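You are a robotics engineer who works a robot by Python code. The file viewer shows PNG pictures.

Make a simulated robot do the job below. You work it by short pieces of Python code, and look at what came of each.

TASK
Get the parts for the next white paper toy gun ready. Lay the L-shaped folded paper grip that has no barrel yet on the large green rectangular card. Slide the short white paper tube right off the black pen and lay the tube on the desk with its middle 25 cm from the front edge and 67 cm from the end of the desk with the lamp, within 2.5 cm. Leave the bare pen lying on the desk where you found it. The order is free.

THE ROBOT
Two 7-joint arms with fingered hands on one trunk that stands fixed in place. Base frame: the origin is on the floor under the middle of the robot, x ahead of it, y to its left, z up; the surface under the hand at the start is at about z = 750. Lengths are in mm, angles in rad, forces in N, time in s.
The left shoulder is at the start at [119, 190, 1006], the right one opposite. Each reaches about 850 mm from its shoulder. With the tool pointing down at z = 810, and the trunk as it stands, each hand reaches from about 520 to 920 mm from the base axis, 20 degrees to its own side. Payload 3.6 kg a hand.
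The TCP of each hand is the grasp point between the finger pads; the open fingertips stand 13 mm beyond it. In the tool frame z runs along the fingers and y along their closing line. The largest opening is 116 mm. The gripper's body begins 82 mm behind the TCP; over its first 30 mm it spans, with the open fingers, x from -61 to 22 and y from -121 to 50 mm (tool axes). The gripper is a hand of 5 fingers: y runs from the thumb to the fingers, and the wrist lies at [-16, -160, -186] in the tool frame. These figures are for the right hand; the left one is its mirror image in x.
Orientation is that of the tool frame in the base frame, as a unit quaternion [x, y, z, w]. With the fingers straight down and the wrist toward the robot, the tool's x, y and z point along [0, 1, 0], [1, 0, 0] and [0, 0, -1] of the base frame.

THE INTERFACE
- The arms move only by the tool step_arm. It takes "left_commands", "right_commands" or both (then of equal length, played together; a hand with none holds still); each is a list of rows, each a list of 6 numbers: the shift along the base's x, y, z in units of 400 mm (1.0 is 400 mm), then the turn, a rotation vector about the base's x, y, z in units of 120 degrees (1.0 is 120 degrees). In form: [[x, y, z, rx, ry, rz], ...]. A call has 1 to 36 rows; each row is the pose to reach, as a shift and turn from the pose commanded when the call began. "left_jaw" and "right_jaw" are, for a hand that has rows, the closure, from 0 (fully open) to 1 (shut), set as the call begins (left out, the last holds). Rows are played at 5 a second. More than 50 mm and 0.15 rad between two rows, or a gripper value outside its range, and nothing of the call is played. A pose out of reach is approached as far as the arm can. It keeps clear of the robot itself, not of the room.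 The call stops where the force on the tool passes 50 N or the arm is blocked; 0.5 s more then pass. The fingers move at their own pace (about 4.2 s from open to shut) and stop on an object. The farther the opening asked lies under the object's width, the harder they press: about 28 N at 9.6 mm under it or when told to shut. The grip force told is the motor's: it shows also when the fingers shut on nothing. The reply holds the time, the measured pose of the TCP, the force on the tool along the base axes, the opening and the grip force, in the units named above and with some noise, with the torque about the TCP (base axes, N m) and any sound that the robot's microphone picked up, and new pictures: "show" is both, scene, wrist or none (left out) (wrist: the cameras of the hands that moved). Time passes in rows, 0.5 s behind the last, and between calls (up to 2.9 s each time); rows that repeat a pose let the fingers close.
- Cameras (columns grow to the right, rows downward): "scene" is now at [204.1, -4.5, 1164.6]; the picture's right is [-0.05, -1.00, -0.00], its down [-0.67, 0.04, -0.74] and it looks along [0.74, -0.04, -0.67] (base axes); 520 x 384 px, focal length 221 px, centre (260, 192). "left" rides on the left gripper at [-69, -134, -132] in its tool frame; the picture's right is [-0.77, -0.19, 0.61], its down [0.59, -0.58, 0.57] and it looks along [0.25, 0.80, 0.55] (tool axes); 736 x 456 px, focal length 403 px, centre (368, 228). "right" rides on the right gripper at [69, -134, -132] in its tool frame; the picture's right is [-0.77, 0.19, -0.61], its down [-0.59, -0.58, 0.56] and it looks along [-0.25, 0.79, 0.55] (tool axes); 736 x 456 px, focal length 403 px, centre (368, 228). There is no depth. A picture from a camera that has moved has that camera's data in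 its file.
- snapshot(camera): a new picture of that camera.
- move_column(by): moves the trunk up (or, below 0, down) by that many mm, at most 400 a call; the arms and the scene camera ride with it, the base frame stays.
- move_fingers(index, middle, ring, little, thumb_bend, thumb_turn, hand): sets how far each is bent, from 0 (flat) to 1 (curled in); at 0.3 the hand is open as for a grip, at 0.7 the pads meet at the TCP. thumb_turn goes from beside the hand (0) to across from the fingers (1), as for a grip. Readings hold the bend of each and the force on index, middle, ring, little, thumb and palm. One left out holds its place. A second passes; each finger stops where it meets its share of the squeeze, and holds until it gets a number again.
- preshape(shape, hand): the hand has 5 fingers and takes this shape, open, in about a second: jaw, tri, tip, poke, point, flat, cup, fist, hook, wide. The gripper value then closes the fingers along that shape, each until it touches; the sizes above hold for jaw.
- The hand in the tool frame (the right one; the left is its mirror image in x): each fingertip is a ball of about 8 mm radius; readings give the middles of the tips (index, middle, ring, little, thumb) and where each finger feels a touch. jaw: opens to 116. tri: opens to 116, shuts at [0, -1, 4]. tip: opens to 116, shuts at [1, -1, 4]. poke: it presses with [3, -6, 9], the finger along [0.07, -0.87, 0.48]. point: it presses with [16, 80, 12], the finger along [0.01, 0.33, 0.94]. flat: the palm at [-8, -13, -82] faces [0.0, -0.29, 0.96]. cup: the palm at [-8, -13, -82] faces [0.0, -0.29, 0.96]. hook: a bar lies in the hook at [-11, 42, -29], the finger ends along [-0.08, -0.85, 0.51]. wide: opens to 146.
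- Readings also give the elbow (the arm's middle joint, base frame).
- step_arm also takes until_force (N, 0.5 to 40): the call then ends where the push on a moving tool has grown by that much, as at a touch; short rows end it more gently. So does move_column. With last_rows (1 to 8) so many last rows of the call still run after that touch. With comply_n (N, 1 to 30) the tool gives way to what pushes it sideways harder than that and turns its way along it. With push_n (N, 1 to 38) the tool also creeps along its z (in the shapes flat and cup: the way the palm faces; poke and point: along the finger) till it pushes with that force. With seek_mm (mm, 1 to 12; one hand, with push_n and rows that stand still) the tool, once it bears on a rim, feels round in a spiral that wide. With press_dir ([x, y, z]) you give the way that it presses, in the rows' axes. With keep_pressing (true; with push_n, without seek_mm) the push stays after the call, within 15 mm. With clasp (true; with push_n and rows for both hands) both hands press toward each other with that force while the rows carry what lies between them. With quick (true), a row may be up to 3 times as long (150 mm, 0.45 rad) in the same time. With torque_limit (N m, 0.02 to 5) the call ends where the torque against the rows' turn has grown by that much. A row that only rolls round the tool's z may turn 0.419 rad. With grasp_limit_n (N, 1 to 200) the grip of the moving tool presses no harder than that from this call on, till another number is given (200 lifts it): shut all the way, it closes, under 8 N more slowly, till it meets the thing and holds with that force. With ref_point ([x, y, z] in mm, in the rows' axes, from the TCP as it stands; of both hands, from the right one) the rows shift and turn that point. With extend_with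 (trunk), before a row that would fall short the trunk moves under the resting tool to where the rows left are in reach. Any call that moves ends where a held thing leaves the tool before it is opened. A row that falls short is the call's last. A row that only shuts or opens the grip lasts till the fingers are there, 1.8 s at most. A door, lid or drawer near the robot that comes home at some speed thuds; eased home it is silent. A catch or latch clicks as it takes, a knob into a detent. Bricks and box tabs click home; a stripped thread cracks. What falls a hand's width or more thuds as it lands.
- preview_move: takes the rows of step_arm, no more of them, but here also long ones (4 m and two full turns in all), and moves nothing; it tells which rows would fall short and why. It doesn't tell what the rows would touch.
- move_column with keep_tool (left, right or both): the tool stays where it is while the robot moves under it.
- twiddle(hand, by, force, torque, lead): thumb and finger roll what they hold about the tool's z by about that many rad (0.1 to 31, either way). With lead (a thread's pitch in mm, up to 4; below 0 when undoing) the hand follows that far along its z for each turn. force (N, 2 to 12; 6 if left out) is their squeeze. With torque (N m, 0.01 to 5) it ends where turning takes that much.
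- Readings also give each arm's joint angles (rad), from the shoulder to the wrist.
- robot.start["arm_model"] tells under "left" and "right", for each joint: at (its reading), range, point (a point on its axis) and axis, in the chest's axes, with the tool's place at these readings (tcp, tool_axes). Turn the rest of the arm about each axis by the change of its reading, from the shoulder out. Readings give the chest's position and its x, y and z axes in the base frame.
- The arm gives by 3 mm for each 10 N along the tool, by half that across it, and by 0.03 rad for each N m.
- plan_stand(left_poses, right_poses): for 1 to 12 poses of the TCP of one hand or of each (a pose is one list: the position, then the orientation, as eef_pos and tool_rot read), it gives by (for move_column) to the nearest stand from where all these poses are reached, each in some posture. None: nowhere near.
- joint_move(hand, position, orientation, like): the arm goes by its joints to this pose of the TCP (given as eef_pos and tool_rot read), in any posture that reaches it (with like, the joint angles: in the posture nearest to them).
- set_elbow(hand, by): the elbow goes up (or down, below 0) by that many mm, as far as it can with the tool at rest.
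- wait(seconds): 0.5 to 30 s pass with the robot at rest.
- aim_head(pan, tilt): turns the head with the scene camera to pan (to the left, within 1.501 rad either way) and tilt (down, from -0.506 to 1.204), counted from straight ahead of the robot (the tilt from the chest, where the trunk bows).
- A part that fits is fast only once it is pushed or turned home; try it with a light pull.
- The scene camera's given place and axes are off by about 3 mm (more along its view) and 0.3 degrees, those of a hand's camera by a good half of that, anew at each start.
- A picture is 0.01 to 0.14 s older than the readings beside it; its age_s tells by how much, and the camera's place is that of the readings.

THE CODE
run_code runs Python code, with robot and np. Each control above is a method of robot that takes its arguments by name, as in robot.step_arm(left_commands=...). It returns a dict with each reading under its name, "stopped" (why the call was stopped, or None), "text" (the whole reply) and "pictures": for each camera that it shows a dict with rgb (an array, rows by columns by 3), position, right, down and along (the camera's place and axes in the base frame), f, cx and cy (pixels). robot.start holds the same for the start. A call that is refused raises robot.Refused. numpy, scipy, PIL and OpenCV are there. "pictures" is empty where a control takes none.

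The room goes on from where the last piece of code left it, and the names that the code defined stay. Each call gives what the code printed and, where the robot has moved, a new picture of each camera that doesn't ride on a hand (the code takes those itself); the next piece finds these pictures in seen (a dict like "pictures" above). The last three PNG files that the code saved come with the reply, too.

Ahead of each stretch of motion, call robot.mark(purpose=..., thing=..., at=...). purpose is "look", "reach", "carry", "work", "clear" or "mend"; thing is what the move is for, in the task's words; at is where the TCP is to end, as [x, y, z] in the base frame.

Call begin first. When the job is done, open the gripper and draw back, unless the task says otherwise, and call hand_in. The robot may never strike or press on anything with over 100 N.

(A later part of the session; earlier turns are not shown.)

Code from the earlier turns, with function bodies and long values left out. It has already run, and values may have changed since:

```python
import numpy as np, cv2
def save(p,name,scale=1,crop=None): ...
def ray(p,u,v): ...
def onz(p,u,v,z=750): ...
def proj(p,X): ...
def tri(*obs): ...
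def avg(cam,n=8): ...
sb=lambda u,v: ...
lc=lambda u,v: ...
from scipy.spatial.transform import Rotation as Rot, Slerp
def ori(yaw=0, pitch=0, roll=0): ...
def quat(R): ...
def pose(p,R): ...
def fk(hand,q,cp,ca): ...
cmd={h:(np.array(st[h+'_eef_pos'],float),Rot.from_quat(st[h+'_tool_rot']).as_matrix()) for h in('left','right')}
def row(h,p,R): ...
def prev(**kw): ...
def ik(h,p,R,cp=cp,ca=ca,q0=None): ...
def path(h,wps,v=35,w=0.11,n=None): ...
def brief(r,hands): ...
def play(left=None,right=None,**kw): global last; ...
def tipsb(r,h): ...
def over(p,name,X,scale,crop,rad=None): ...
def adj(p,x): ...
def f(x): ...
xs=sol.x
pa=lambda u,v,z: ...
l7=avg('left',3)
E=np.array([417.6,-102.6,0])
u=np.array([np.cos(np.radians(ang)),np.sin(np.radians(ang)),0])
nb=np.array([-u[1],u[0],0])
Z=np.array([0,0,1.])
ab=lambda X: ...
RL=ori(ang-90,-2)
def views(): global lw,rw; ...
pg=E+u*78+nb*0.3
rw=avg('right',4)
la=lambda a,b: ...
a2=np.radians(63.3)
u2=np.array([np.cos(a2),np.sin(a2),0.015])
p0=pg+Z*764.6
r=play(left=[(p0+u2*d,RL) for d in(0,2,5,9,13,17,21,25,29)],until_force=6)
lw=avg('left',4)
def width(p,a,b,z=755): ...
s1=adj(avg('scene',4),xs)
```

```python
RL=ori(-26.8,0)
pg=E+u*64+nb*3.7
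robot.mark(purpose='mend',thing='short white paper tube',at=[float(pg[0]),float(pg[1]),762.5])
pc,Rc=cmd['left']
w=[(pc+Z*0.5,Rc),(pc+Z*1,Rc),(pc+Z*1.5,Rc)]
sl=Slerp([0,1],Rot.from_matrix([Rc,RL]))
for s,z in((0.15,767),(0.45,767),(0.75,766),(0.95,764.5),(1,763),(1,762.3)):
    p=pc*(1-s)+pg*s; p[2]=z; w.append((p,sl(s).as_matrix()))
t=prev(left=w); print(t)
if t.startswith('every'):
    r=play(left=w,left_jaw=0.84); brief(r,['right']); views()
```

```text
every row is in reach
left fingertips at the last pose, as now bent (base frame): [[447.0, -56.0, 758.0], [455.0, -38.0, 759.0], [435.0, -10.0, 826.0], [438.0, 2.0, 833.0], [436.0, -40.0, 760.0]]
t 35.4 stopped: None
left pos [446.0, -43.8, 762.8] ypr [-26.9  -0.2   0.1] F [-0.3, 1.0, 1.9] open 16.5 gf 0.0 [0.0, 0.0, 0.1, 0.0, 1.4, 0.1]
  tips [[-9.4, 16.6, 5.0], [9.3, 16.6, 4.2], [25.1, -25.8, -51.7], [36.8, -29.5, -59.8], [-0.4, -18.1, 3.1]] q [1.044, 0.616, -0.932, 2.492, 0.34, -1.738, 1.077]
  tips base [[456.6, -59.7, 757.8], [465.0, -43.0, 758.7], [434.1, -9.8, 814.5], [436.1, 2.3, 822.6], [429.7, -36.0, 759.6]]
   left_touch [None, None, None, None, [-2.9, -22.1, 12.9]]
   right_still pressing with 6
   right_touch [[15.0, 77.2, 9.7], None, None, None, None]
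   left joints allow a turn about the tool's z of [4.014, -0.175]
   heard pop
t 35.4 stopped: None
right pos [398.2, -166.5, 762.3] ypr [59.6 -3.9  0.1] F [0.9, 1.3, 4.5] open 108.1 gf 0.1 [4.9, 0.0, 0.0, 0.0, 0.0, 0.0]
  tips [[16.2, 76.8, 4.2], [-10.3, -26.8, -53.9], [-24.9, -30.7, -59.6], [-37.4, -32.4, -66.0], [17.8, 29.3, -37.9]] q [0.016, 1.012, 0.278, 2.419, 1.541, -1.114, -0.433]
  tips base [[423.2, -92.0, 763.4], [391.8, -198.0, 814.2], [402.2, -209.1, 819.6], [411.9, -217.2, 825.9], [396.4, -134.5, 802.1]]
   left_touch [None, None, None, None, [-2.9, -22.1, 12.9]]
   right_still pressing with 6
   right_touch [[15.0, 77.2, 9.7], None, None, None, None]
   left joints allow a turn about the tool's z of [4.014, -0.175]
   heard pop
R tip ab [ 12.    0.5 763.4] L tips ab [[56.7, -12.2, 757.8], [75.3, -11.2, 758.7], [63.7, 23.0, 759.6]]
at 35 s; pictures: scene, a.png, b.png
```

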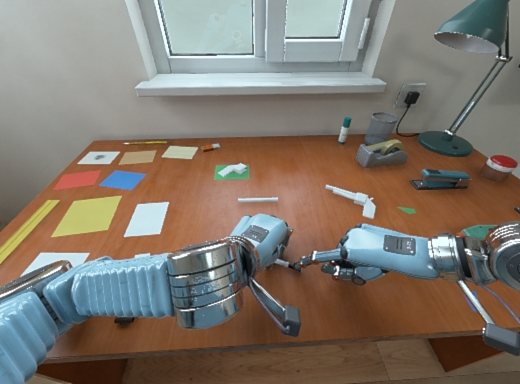

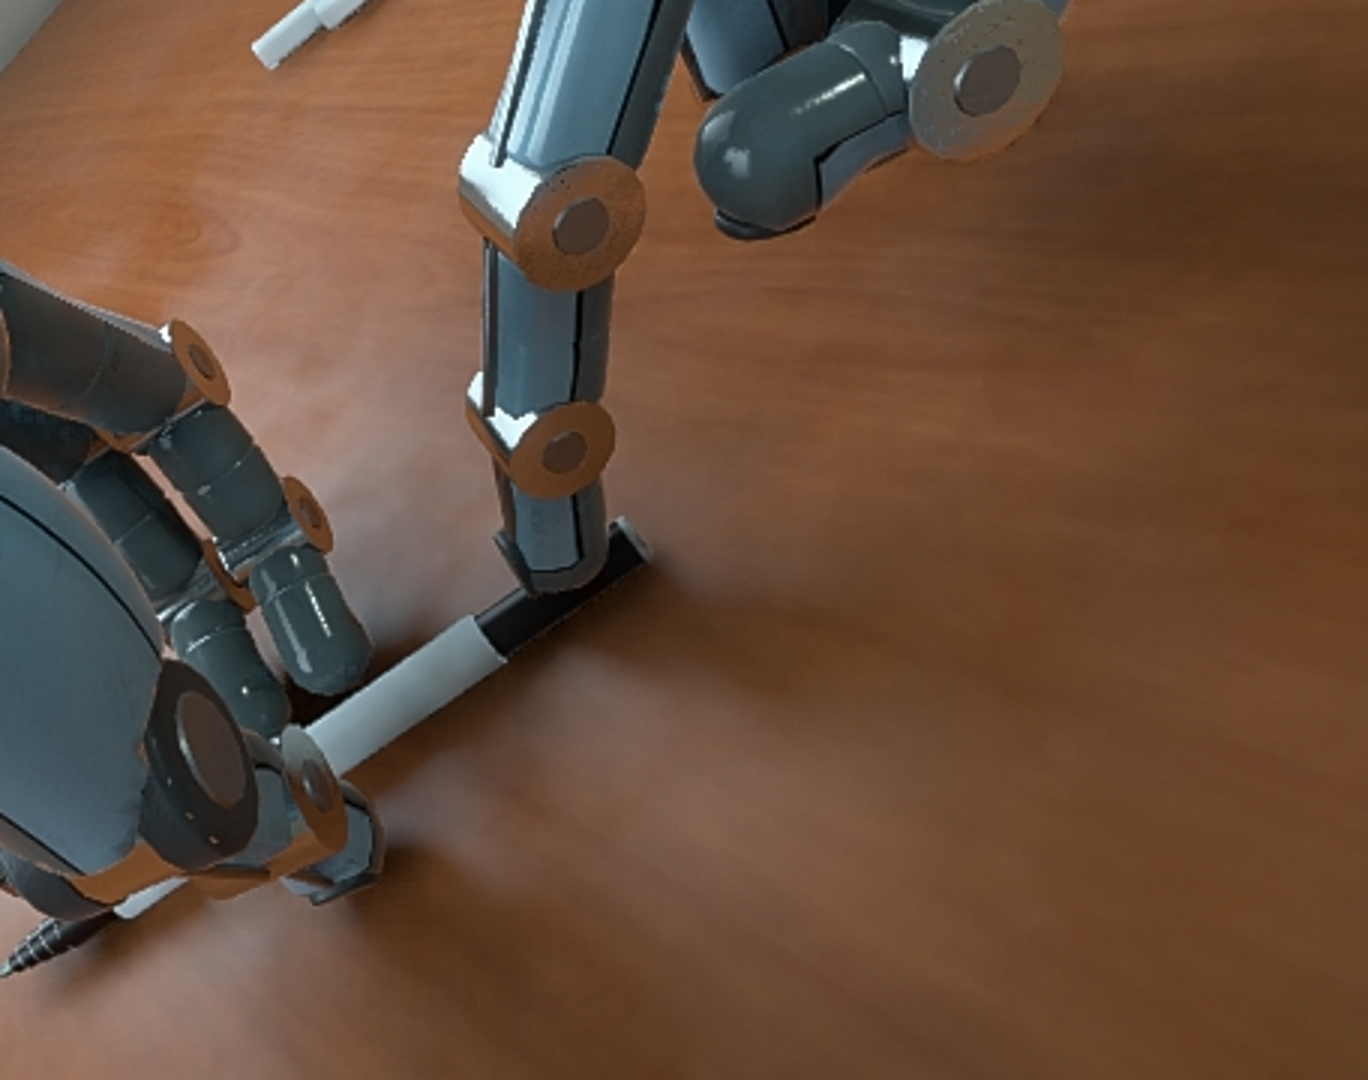

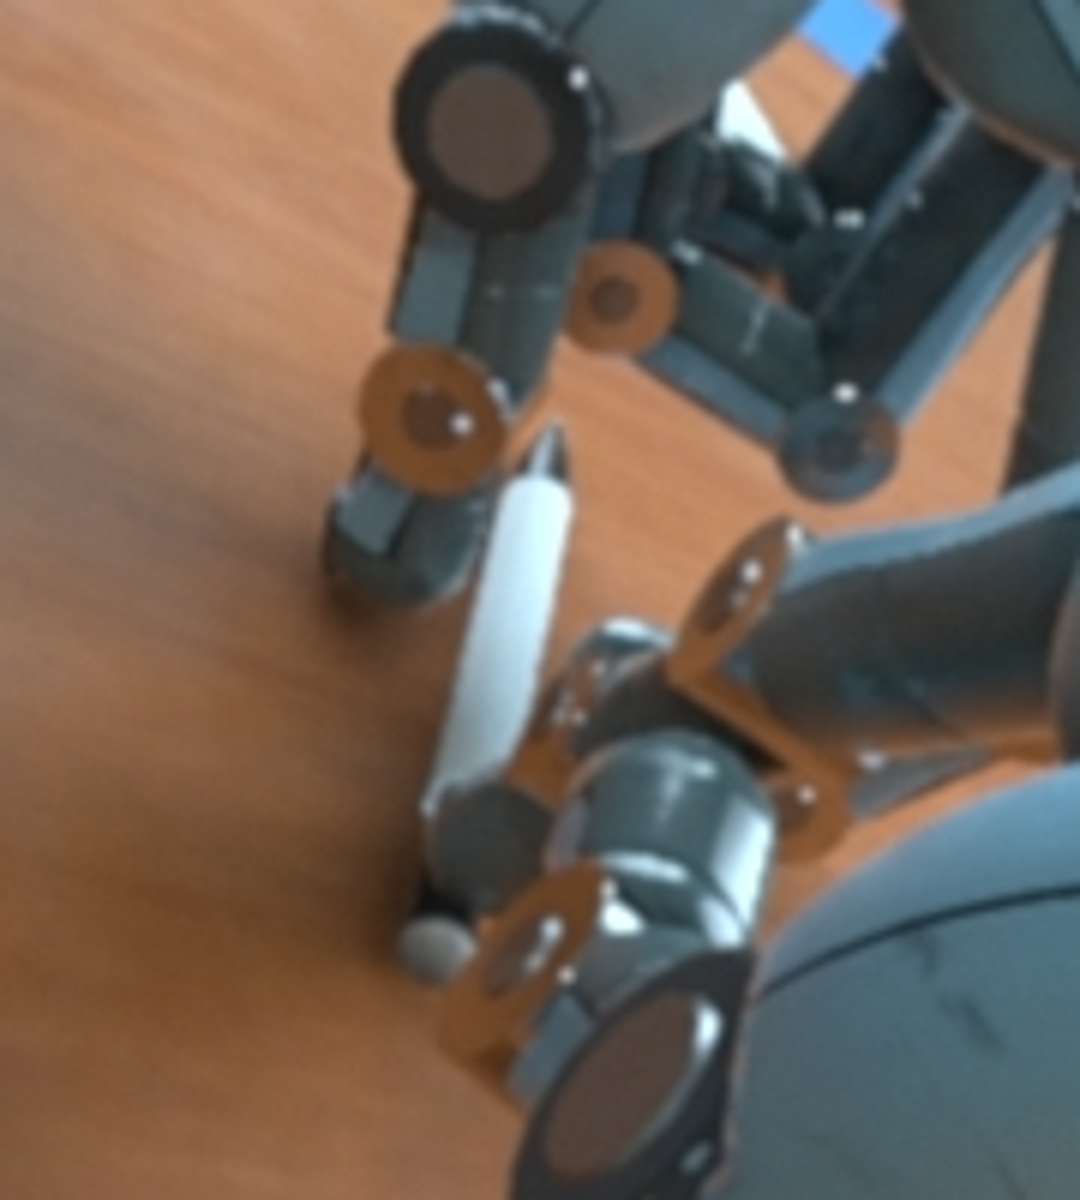

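```python
r=robot.step_arm(right_commands=[[0]*6]*3,push_n=3.5,press_dir=[0,0,-1],keep_pressing=True); brief(r,['right'])
pg=E+u*64+nb*3.0
r=play(left=[(pg+Z*763.2,RL)]*9,left_jaw=1.0,grasp_limit_n=2); brief(r,['right']); views()
```

```text
t 36.5 stopped: None
right pos [398.0, -166.1, 763.0] ypr [59.6 -3.7 -0.1] F [0.9, 1.4, 4.4] open 108.1 gf 0.0 [4.4, 0.0, 0.1, 0.1, 0.0, 0.1]
  tips [[16.2, 76.2, 4.0], [-10.3, -26.8, -53.9], [-24.9, -30.7, -59.6], [-37.4, -32.4, -66.0], [17.8, 29.3, -37.9]] q [0.021, 1.016, 0.276, 2.423, 1.538, -1.115, -0.424]
  tips base [[422.6, -92.1, 763.9], [391.6, -197.3, 815.1], [402.0, -208.4, 820.5], [411.7, -216.5, 826.8], [396.2, -134.0, 802.7]]
   left_mean force [0.49, 0.28, 1.65]
   left_touch [None, None, None, None, [-4.1, -24.2, 13.6]]
   right_mean force [0.83, 1.26, 5.09]
   right_still pressing with 3.5
   right_touch [[15.7, 76.4, 10.6], None, None, None, None]
   right joints allow a turn about the tool's z of [0.175, -3.491]
t 38.7 stopped: None
left pos [447.0, -45.8, 764.3] ypr [-26.9  -0.2   0.1] F [0.0, -0.2, 1.0] open 2.9 gf 2.1 [1.2, 1.4, 0.1, 0.0, 2.7, 0.0]
  tips [[-10.0, 10.0, 4.0], [10.4, 10.0, 5.0], [25.9, -27.0, -56.2], [37.0, -28.7, -64.2], [-0.1, -10.4, 3.9]] q [1.047, 0.611, -0.932, 2.492, 0.34, -1.744, 1.079]
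  tips base [[451.4, -59.2, 760.3], [460.6, -41.1, 759.4], [434.4, -10.5, 820.5], [437.9, 0.2, 828.5], [437.7, -41.2, 760.4]]
   left_mean force [-0.35, -0.14, 0.78]
   left_touch [[-9.7, 4.7, 7.6], [10.0, 3.7, 7.3], None, None, [0.4, -4.1, 6.9]]
   right_mean force [0.34, 0.49, 3.52]
   right_still pressing with 3.5
   right_touch [[15.1, 77.2, 10.2], None, None, None, None]
   left joints allow a turn about the tool's z of [4.014, -0.175]
t 38.7 stopped: None
right pos [397.7, -167.4, 763.1] ypr [59.8 -3.6  0. ] F [0.1, 0.3, 3.8] open 108.1 gf 0.0 [3.5, 0.0, 0.0, 0.1, 0.0, 0.0]
  tips [[14.4, 77.2, 4.4], [-10.3, -26.8, -53.9], [-24.9, -30.7, -59.6], [-37.4, -32.4, -66.0], [17.8, 29.3, -37.9]] q [0.021, 1.021, 0.278, 2.421, 1.541, -1.119, -0.424]
  tips base [[424.1, -93.3, 763.5], [391.5, -198.6, 815.2], [402.0, -209.6, 820.7], [411.7, -217.7, 827.0], [395.8, -135.2, 802.7]]
   left_mean force [-0.35, -0.14, 0.78]
   left_touch [[-9.7, 4.7, 7.6], [10.0, 3.7, 7.3], None, None, [0.4, -4.1, 6.9]]
   right_mean force [0.34, 0.49, 3.52]
   right_still pressing with 3.5
   right_touch [[15.1, 77.2, 10.2], None, None, None, None]
   left joints allow a turn about the tool's z of [4.014, -0.175]
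R tip ab [ 11.3  -1.  763.5] L tips ab [[54.5, -7.5, 760.3], [74.8, -6.4, 759.4], [63.2, 13.4, 760.4]]
at 39 s; pictures: scene, a.png, b.png
```

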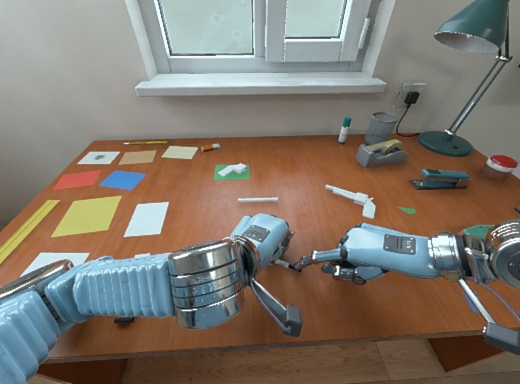

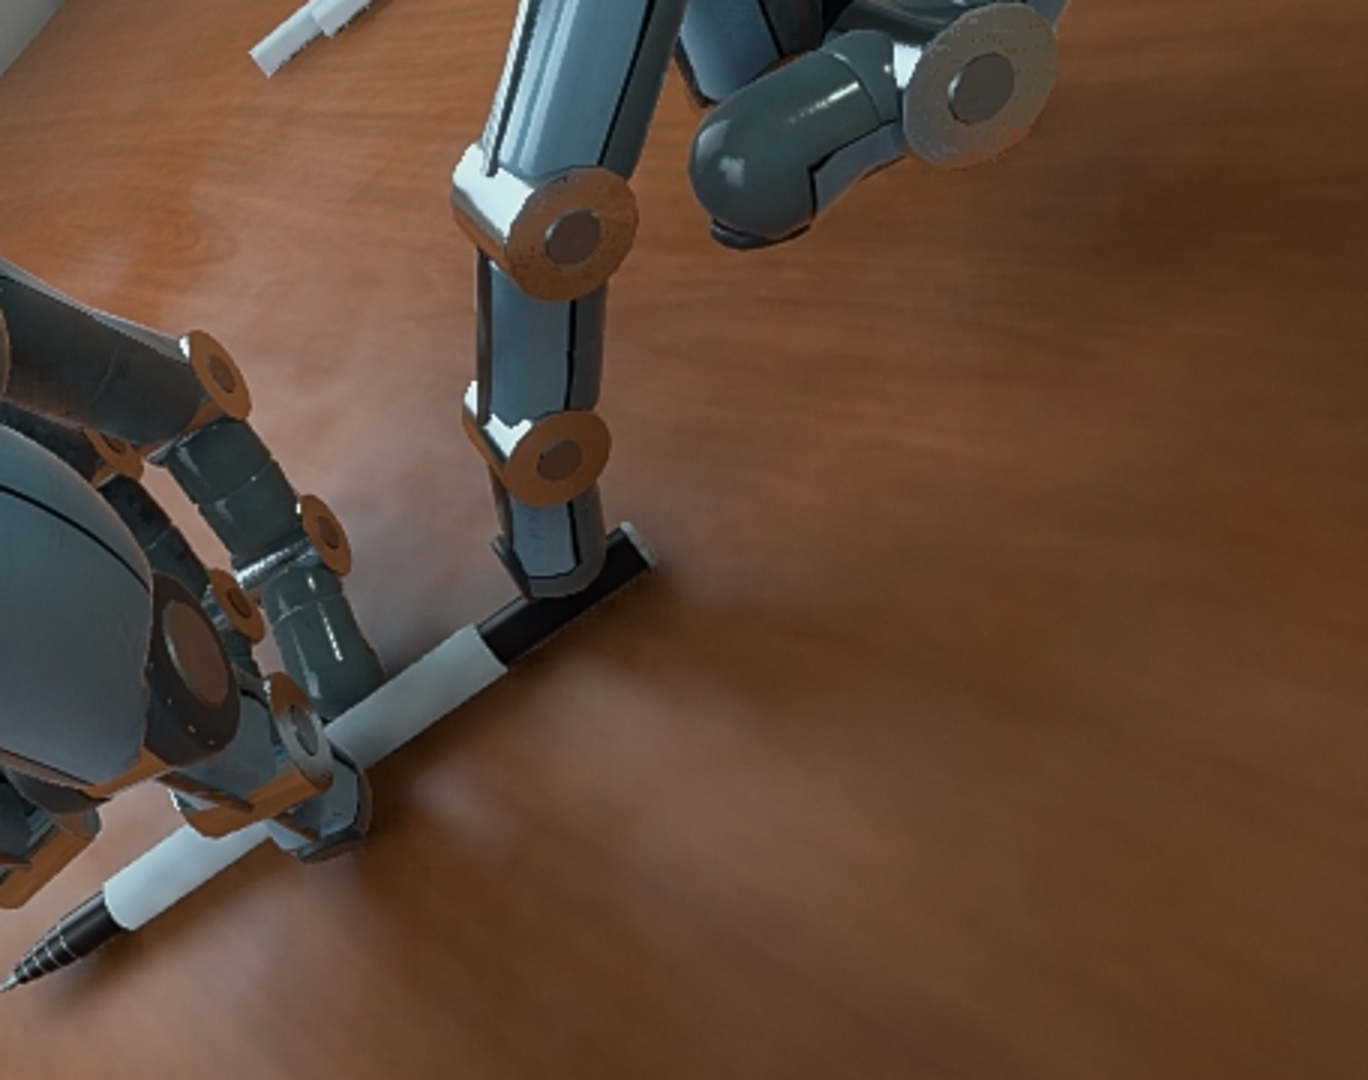

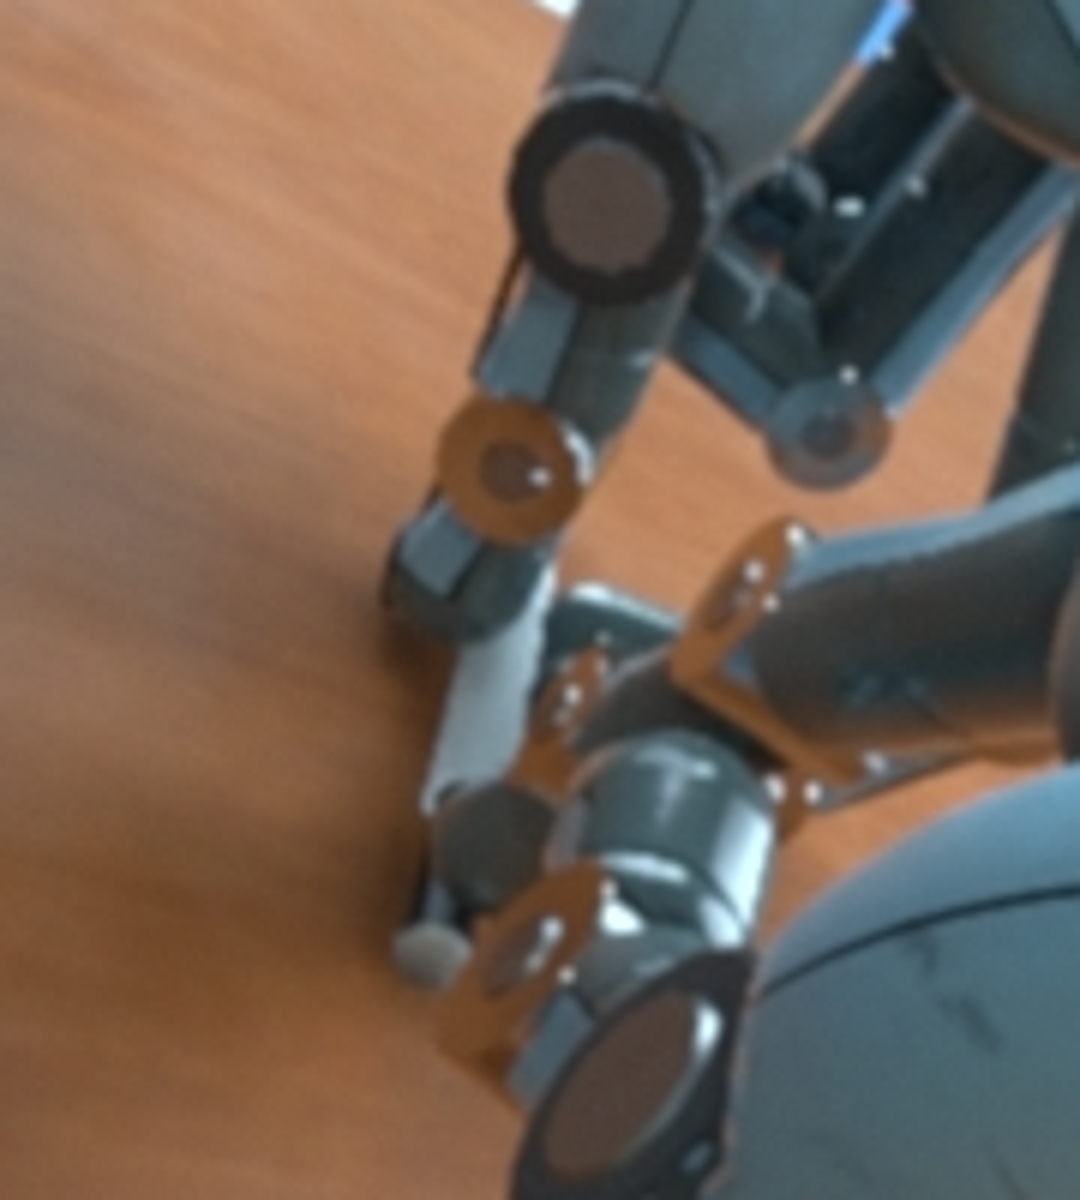

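```python
a2=np.radians(63.1); u2=np.array([np.cos(a2),np.sin(a2),0.0]); p0=pg+Z*763.2
robot.mark(purpose='work',thing='short white paper tube',at=[float(x) for x in p0+u2*122])
r=play(left=[(p0+u2*d,RL) for d in(2,5,8,11,14)],until_force=5)
brief(r,['right']); views()
```

```text
t 40.2 stopped: None
left pos [451.6, -34.2, 763.5] ypr [-26.9  -0.3  -0. ] F [-0.5, -3.0, 3.1] open 3.4 gf 1.8 [1.5, 1.5, 0.0, 0.1, 2.7, 0.0]
  tips [[-10.0, 10.0, 4.0], [10.4, 10.0, 5.0], [25.9, -27.0, -56.2], [37.0, -28.7, -64.2], [-0.8, -8.7, 2.9]] q [1.025, 0.66, -0.899, 2.501, 0.367, -1.703, 1.059]
  tips base [[456.0, -47.7, 759.5], [465.2, -29.5, 758.5], [439.0, 1.2, 819.6], [442.5, 11.9, 827.6], [443.5, -31.0, 760.6]]
   left_touch [[-9.3, 3.6, 6.7], [10.0, 4.5, 6.8], None, None, [-0.5, -3.4, 7.1]]
   right_still pressing with 3.5
   right_touch [[16.0, 78.5, 10.4], None, None, None, None]
   left joints allow a turn about the tool's z of [4.014, -0.175]
t 40.2 stopped: None
right pos [397.5, -167.6, 762.6] ypr [59.6 -3.4 -0. ] F [0.9, 0.9, 2.9] open 0.0 gf 0.1 [3.5, 0.0, 0.1, 0.1, 0.0, 0.1]
  tips [[16.7, 77.9, 3.5], [-10.3, -26.8, -53.9], [-24.9, -30.7, -59.6], [-37.4, -32.4, -66.0], [17.8, 29.3, -37.9]] q [0.023, 1.021, 0.274, 2.423, 1.536, -1.119, -0.421]
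  tips base [[422.5, -91.9, 763.8], [391.2, -198.7, 814.8], [401.7, -209.7, 820.3], [411.4, -217.8, 826.5], [395.8, -135.3, 802.2]]
   left_touch [[-9.3, 3.6, 6.7], [10.0, 4.5, 6.8], None, None, [-0.5, -3.4, 7.1]]
   right_still pressing with 3.5
   right_touch [[16.0, 78.5, 10.4], None, None, None, None]
   left joints allow a turn about the tool's z of [4.014, -0.175]
R tip ab [ 11.7   1.1 763.8] L tips ab [[66.8, -5.7, 759.5], [87.2, -4.5, 758.5], [74.9, 13.5, 760.6]]
at 40 s; pictures: scene, a.png, b.png
```

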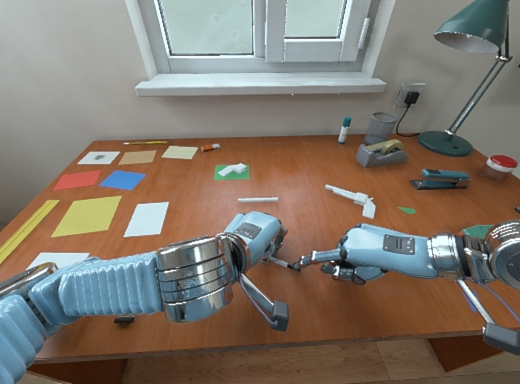

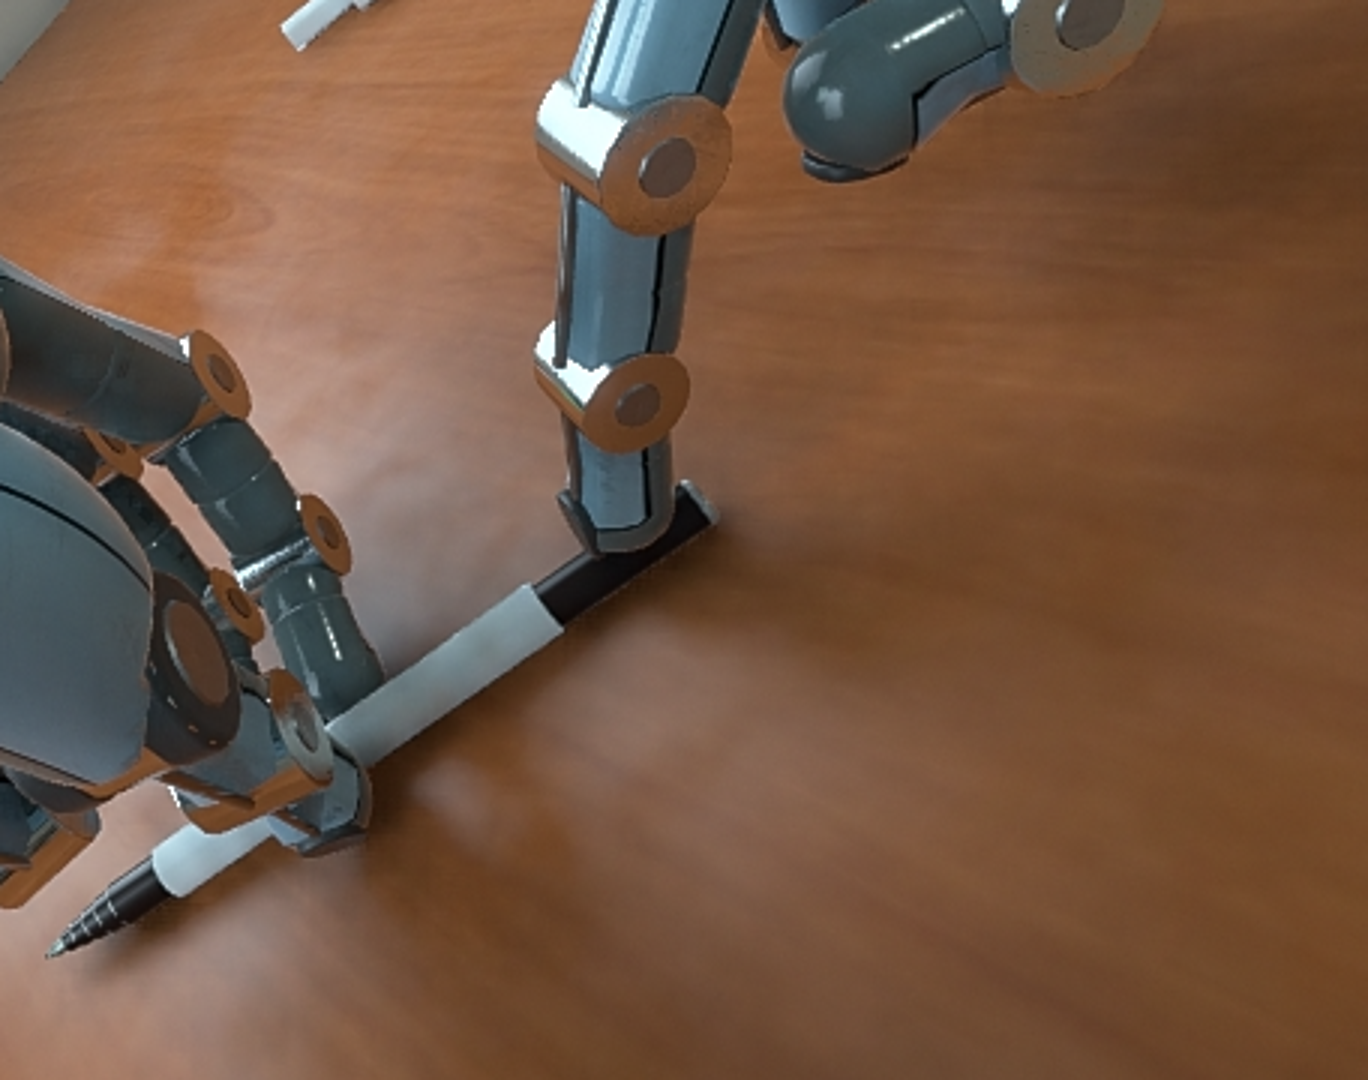

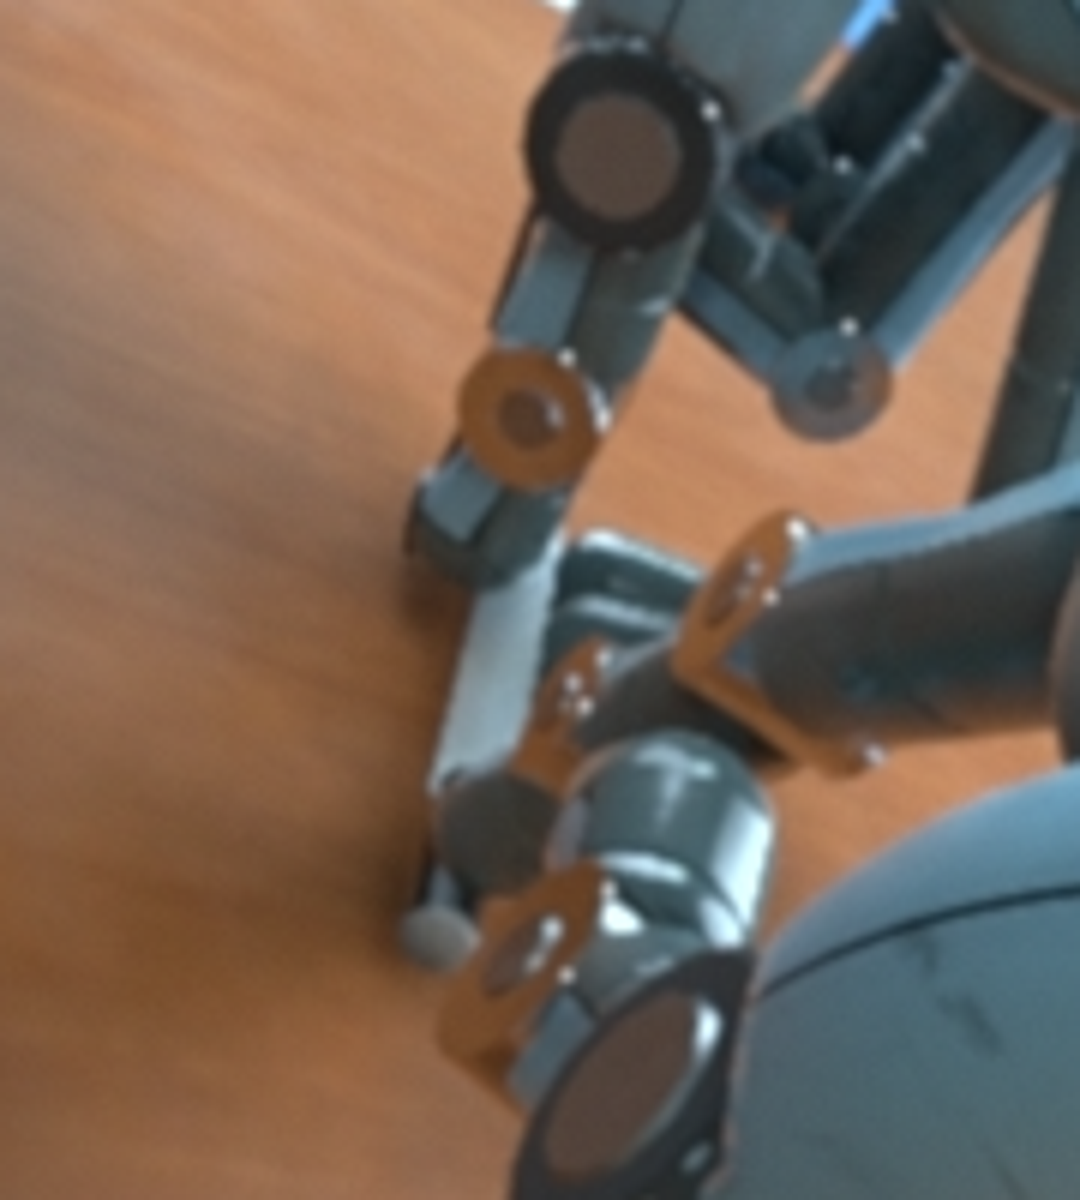

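```python
print([ab(onz(*la(a,b),z=754.6)).round(1).tolist() for a,b in((703,501),(545,607),(165,875),(44,958))])
r=robot.wait(seconds=1.5); last=r; brief(r,['left'])
B=np.array([u2,[-u2[1],u2[0],0],Z])
print('left axial,side,up',(B@r['left_mean force']).round(2).tolist(),'right',(B@r['right_mean force']).round(2).tolist())
lw=avg('left',6); rw=avg('right',6)
save(lw,'a.png',10,(400,200,540,310)); save(rw,'b.png',14,(335,150,405,240))
```

```text
[[1.9, -0.3, 754.6], [30.9, 0.9, 754.6], [111.6, 6.6, 754.6], [140.8, 8.2, 754.6]]
t 41.7 stopped: None
left pos [451.6, -34.0, 763.5] ypr [-26.9  -0.3  -0. ] F [-1.3, -3.1, 3.6] open 3.4 gf 2.4 [1.5, 1.5, 0.0, 0.0, 2.8, 0.0]
  tips [[-10.0, 10.0, 4.0], [10.4, 10.0, 5.0], [25.9, -27.0, -56.2], [37.0, -28.7, -64.2], [-0.8, -8.7, 2.9]] q [1.025, 0.661, -0.899, 2.501, 0.367, -1.703, 1.059]
  tips base [[456.0, -47.5, 759.5], [465.2, -29.3, 758.5], [439.0, 1.4, 819.6], [442.5, 12.1, 827.6], [443.5, -30.8, 760.6]]
   left_mean force [-0.91, -2.7, 2.73]
   left_touch [[-9.2, 4.4, 7.0], [10.1, 3.2, 6.7], None, None, [-0.4, -4.0, 6.3]]
   right_mean force [1.17, 1.18, 3.95]
   right_still pressing with 3.5
   right_touch [[16.1, 76.5, 11.0], None, None, None, None]
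left axial,side,up [-2.82, -0.41, 2.73] right [1.58, -0.51, 3.95]
at 42 s; pictures: scene, a.png, b.png
```

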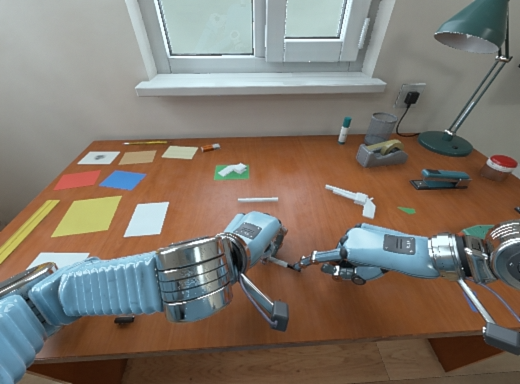

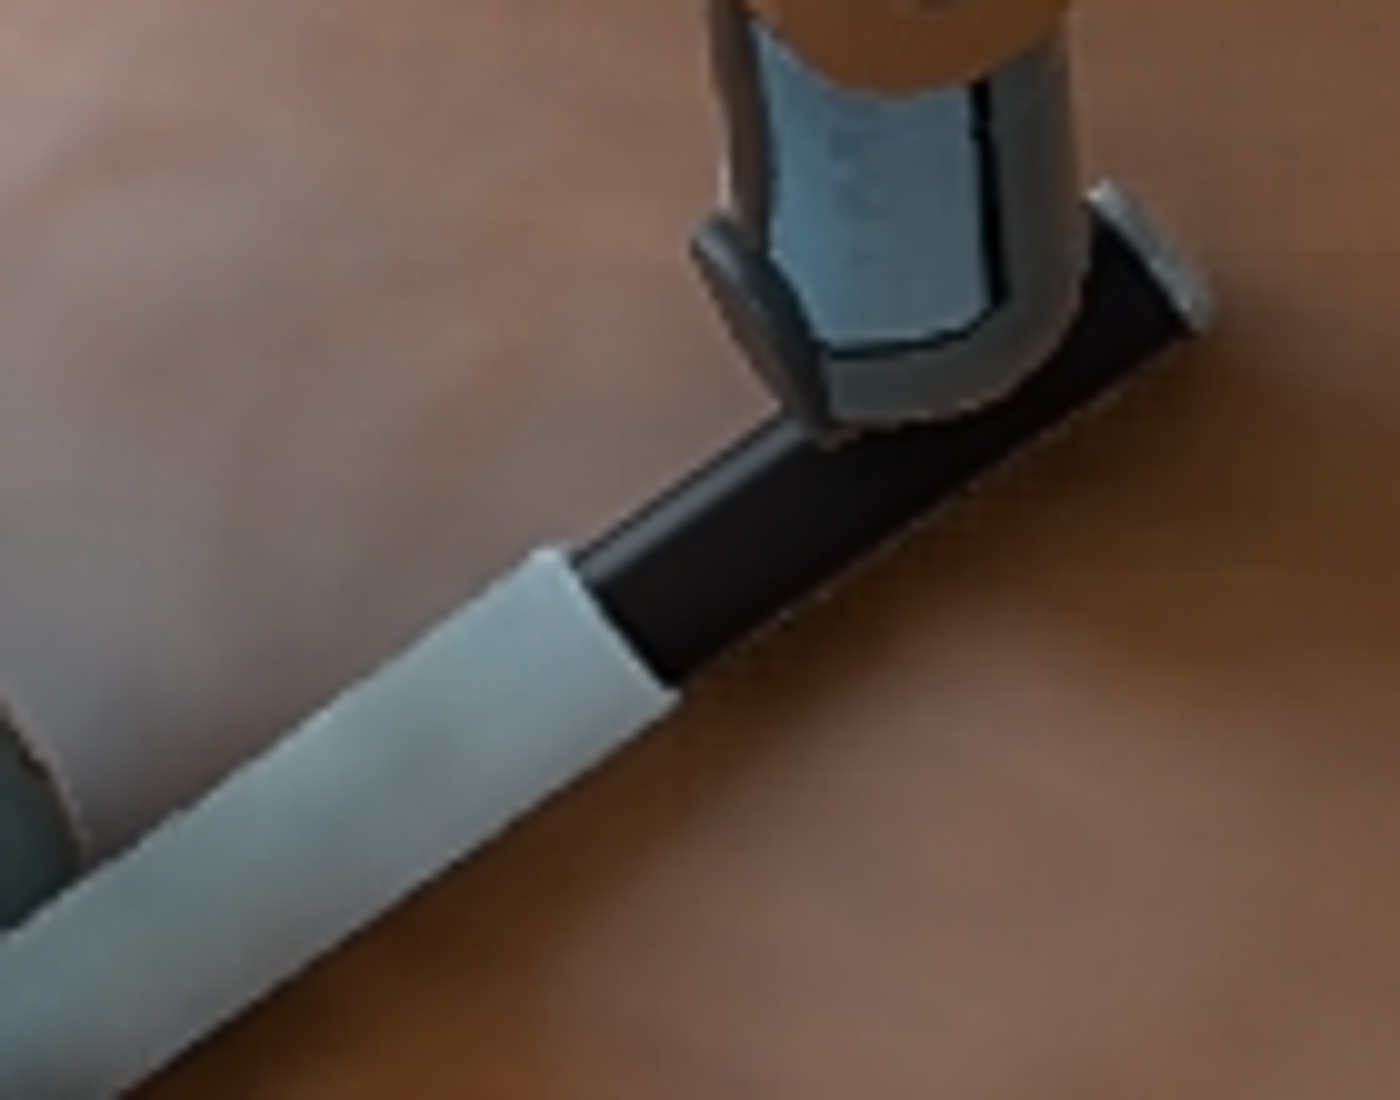

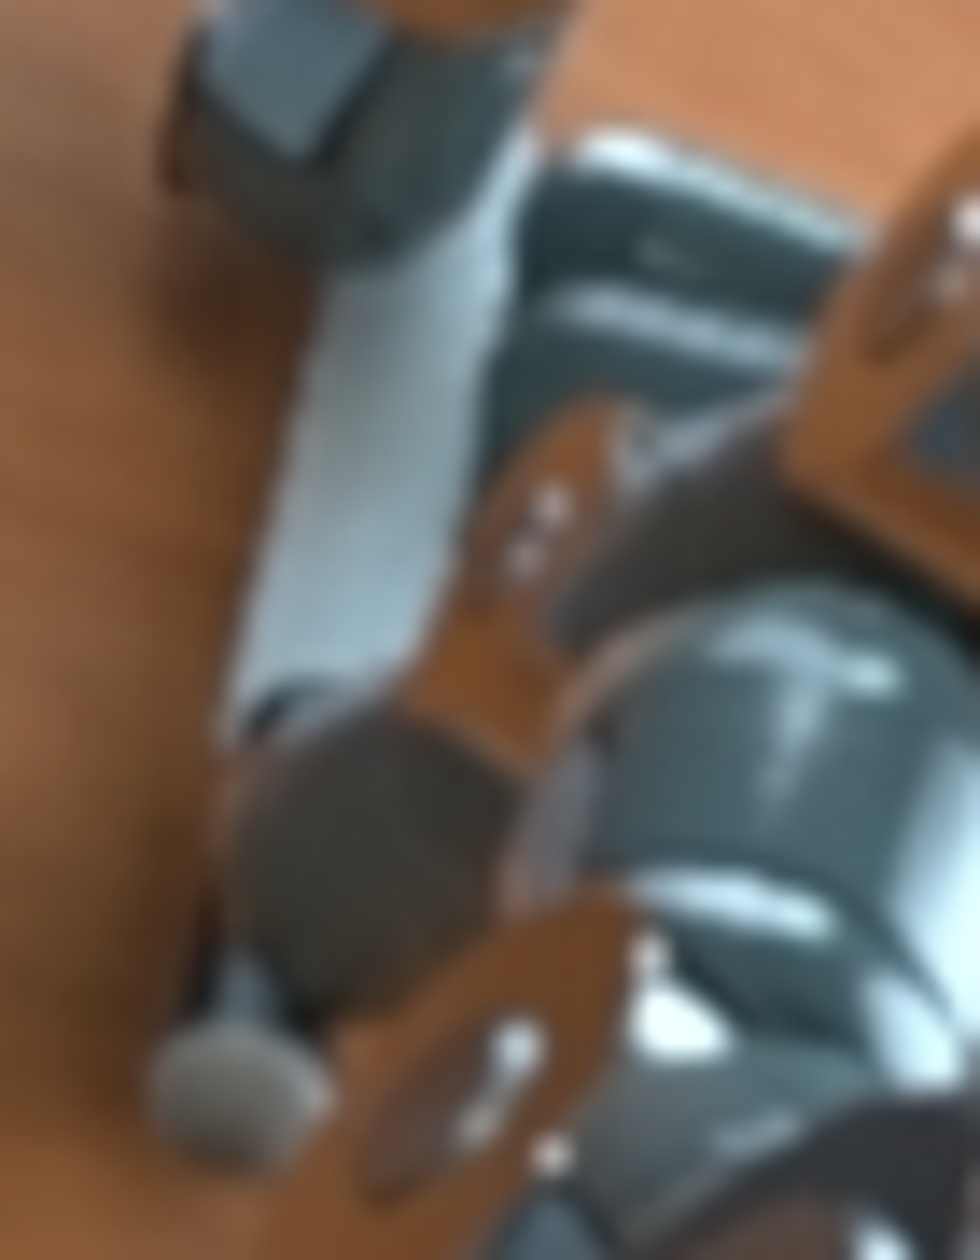

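```python
r=robot.step_arm(right_commands=[[0]*6]*5,push_n=1.8,press_dir=[0,0,-1],keep_pressing=True)
def mf(r): print('left axial,side,up',(B@r['left_mean force']).round(2).tolist(),'right',(B@r['right_mean force']).round(2).tolist(),r.get('heard'),r['left_finger forces'],r['right_finger forces'][0])
mf(r)
r=play(left=[(p0+u2*d-Z*0.7,RL) for d in(15,17,19,21,21,21)],until_force=5); mf(r)
brief(r,['right']); views()
```

```text
left axial,side,up [-2.08, -0.23, 2.74] right [0.95, 0.14, 2.84] None [1.4, 1.4, 0.1, 0.0, 2.9, 0.0] 2.1
t 44.4 stopped: None
left pos [455.6, -27.5, 764.0] ypr [-26.9  -0.3  -0.2] F [-1.7, -2.3, 2.9] open 3.5 gf 1.9 [1.2, 1.4, 0.0, 0.0, 3.7, 0.0]
  tips [[-10.0, 10.0, 4.0], [10.4, 10.0, 5.0], [25.9, -27.0, -56.2], [37.0, -28.7, -64.2], [-0.2, -10.6, 2.9]] q [1.014, 0.684, -0.883, 2.501, 0.377, -1.681, 1.051]
  tips base [[460.0, -41.0, 760.1], [469.2, -22.8, 759.0], [443.1, 8.1, 820.0], [446.6, 18.8, 827.9], [446.1, -22.9, 761.0]]
   left_mean force [-1.2, -1.8, 3.34]
   left_touch [[-10.4, 3.7, 6.0], [10.3, 4.2, 6.4], None, None, [-0.2, -4.0, 6.7]]
   right_mean force [0.17, 0.68, 1.97]
   right_still pressing with 1.8
   right_touch [[15.0, 77.1, 11.6], None, None, None, None]
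   left joints allow a turn about the tool's z of [4.014, -0.349]
left axial,side,up [-2.15, 0.26, 3.34] right [0.68, 0.16, 1.97] None [1.2, 1.4, 0.0, 0.0, 3.7, 0.0] 1.7
t 44.4 stopped: None
right pos [397.3, -167.4, 764.7] ypr [59.7 -3.2  0. ] F [0.6, 1.8, 1.3] open 107.9 gf 0.0 [1.7, 0.0, 0.1, 0.0, 0.0, 0.0]
  tips [[16.3, 77.1, 4.3], [-10.3, -26.8, -53.9], [-24.9, -30.7, -59.6], [-37.4, -32.4, -66.0], [17.8, 29.3, -37.9]] q [0.024, 1.025, 0.278, 2.421, 1.541, -1.122, -0.417]
  tips base [[422.1, -92.5, 764.7], [391.2, -198.3, 817.0], [401.7, -209.3, 822.5], [411.5, -217.4, 828.8], [395.6, -135.0, 804.2]]
   left_mean force [-1.2, -1.8, 3.34]
   left_touch [[-10.4, 3.7, 6.0], [10.3, 4.2, 6.4], None, None, [-0.2, -4.0, 6.7]]
   right_mean force [0.17, 0.68, 1.97]
   right_still pressing with 1.8
   right_touch [[15.0, 77.1, 11.6], None, None, None, None]
   left joints allow a turn about the tool's z of [4.014, -0.349]
R tip ab [ 11.    1.1 764.7] L tips ab [[74.6, -5.8, 760.1], [95.0, -4.6, 759.0], [83.2, 15.3, 761.0]]
at 44 s; pictures: scene, a.png, b.png
```

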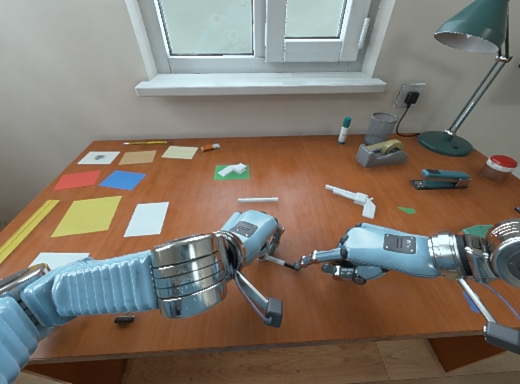

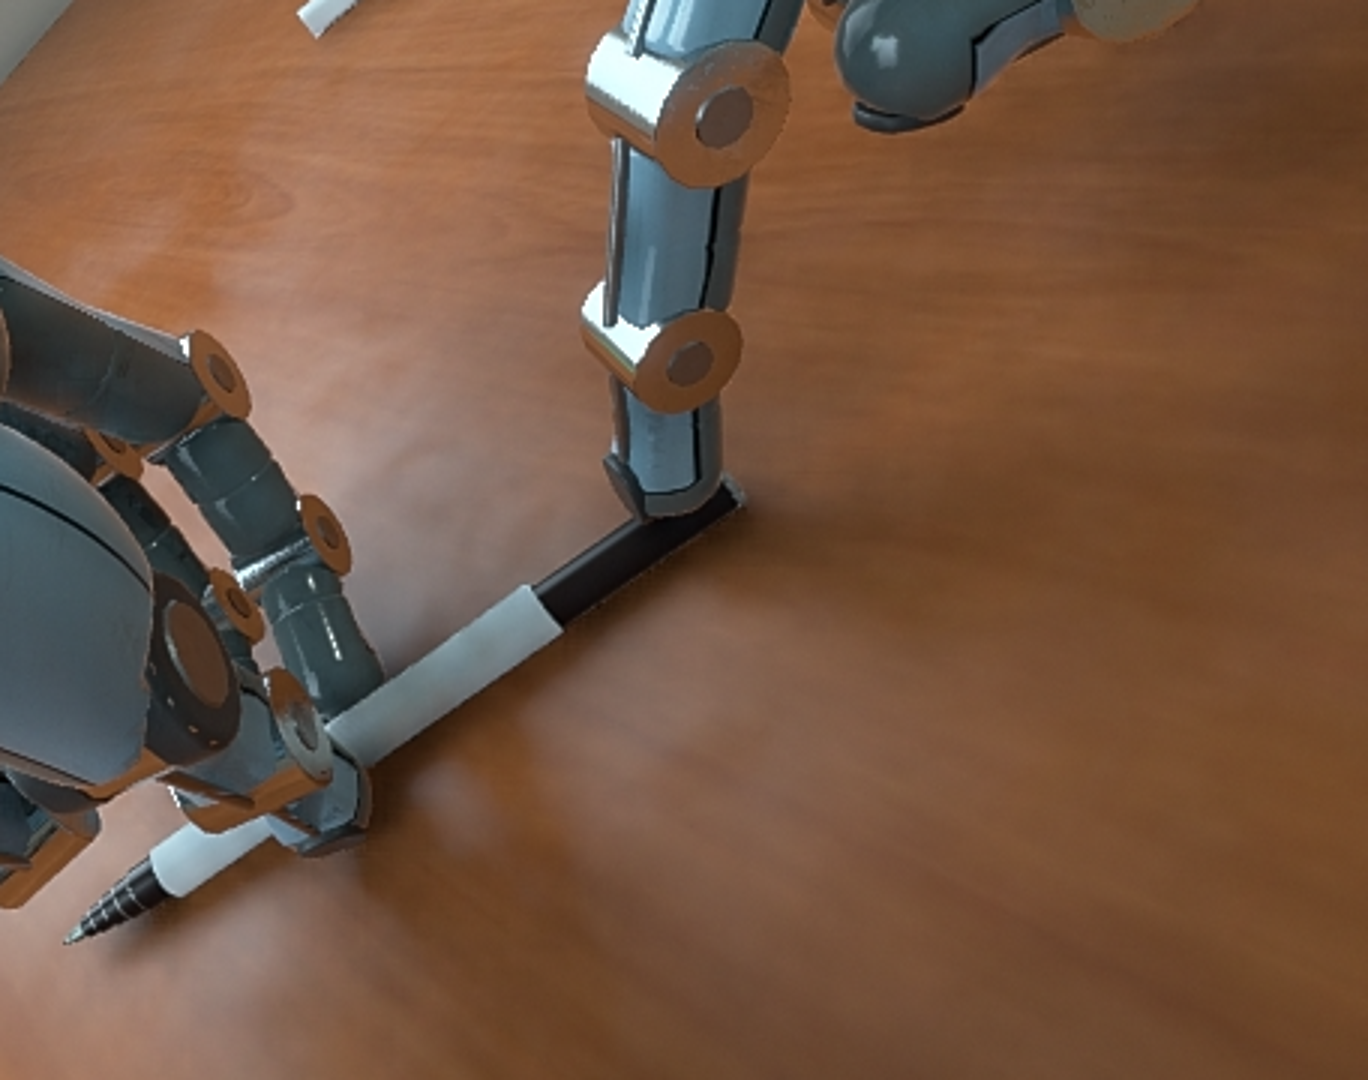

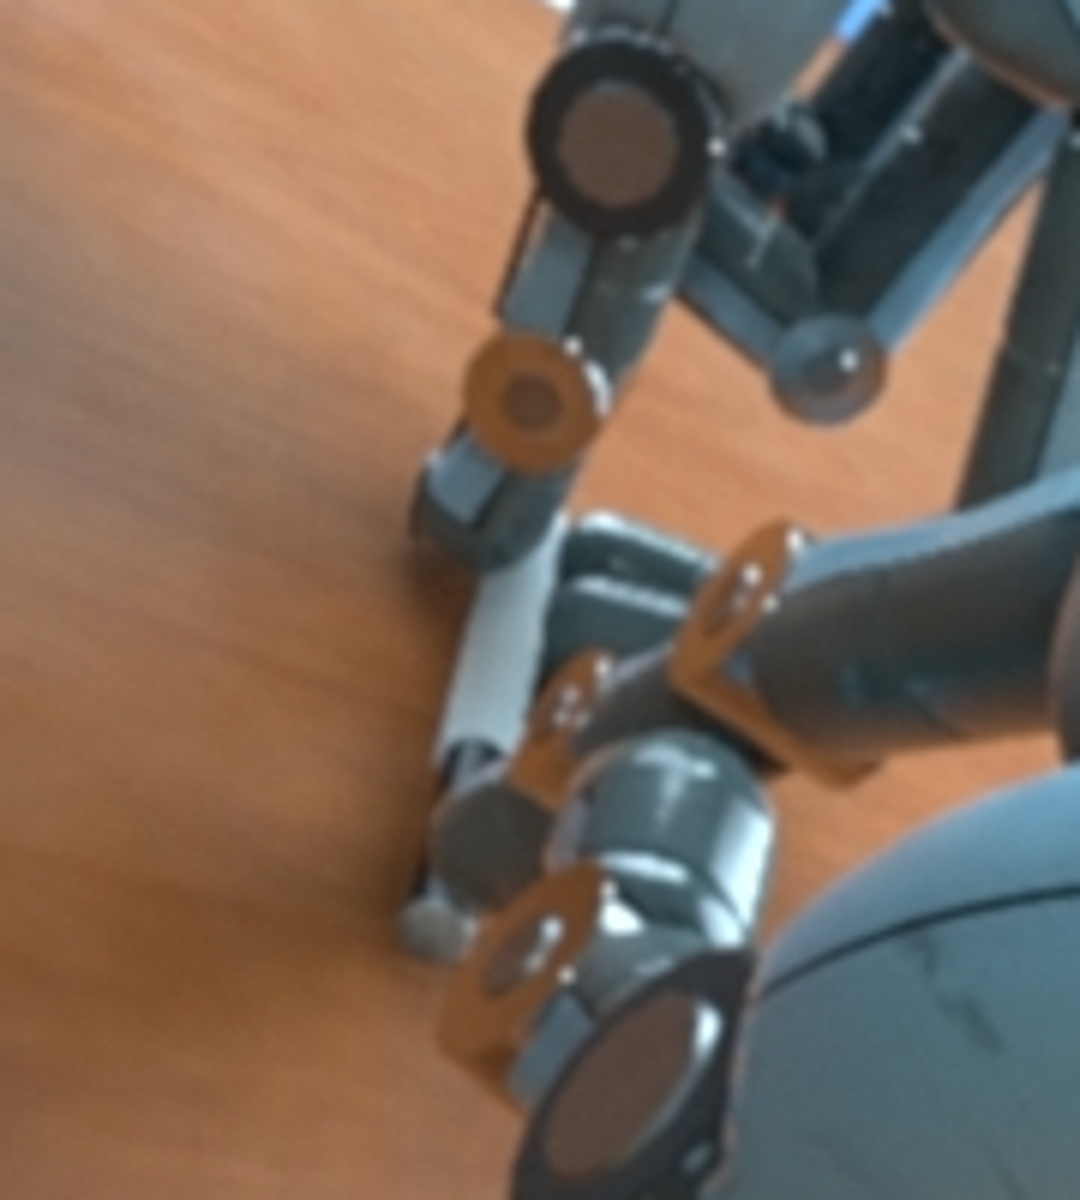

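```python
print([ab(onz(*la(a,b),z=754.6)).round(1).tolist() for a,b in((733,486),(545,607),(163,875),(62,944))])
r=robot.step_arm(right_commands=[[0]*6]*3,push_n=3.0,press_dir=[0,0,-1],keep_pressing=True); mf(r)
r=play(left=[(p0+u2*d-Z*0.4,RL) for d in(23,26,29,32,32,32)],until_force=5); mf(r)
views()
```

```text
[[4.5, 1.6, 754.6], [38.0, 2.0, 754.6], [118.3, 7.5, 754.6], [142.3, 8.7, 754.6]]
left axial,side,up [-2.63, 0.67, 3.68] right [0.76, -0.58, 2.32] None [1.3, 1.6, 0.0, 0.0, 3.6, 0.1] 2.7
t 46.7 stopped: None
left pos [461.1, -15.9, 766.3] ypr [-26.9  -0.2   0. ] F [-0.6, 0.8, 3.3] open 3.5 gf 2.4 [1.2, 1.3, 0.1, 0.1, 3.0, 0.0]
  tips [[-10.0, 10.0, 4.0], [10.4, 10.0, 5.0], [25.9, -27.0, -56.2], [37.0, -28.7, -64.2], [0.6, -9.6, 2.5]] q [0.998, 0.724, -0.855, 2.506, 0.403, -1.649, 1.033]
  tips base [[465.5, -29.3, 762.3], [474.7, -11.2, 761.3], [448.6, 19.5, 822.4], [452.1, 30.1, 830.4], [452.8, -11.0, 763.8]]
   left_mean force [-0.07, -0.21, 2.35]
   left_touch [[-9.7, 3.2, 7.3], [10.4, 3.8, 6.7], None, None, [0.2, -4.5, 7.6]]
   right_mean force [0.07, -0.84, 2.11]
   right_still pressing with 3
   right_touch [[15.5, 82.8, 10.1], None, None, None, None]
   left joints allow a turn about the tool's z of [4.014, -0.349]
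left axial,side,up [-0.22, -0.03, 2.35] right [-0.72, -0.44, 2.11] None [1.2, 1.3, 0.1, 0.1, 3.0, 0.0] 2.3
R tip ab [ 10.2  -0.1 762.1] L tips ab [[87.4, -4.7, 762.3], [107.8, -3.6, 761.3], [96.9, 15.5, 763.8]]
at 47 s; pictures: scene, a.png, b.png
```

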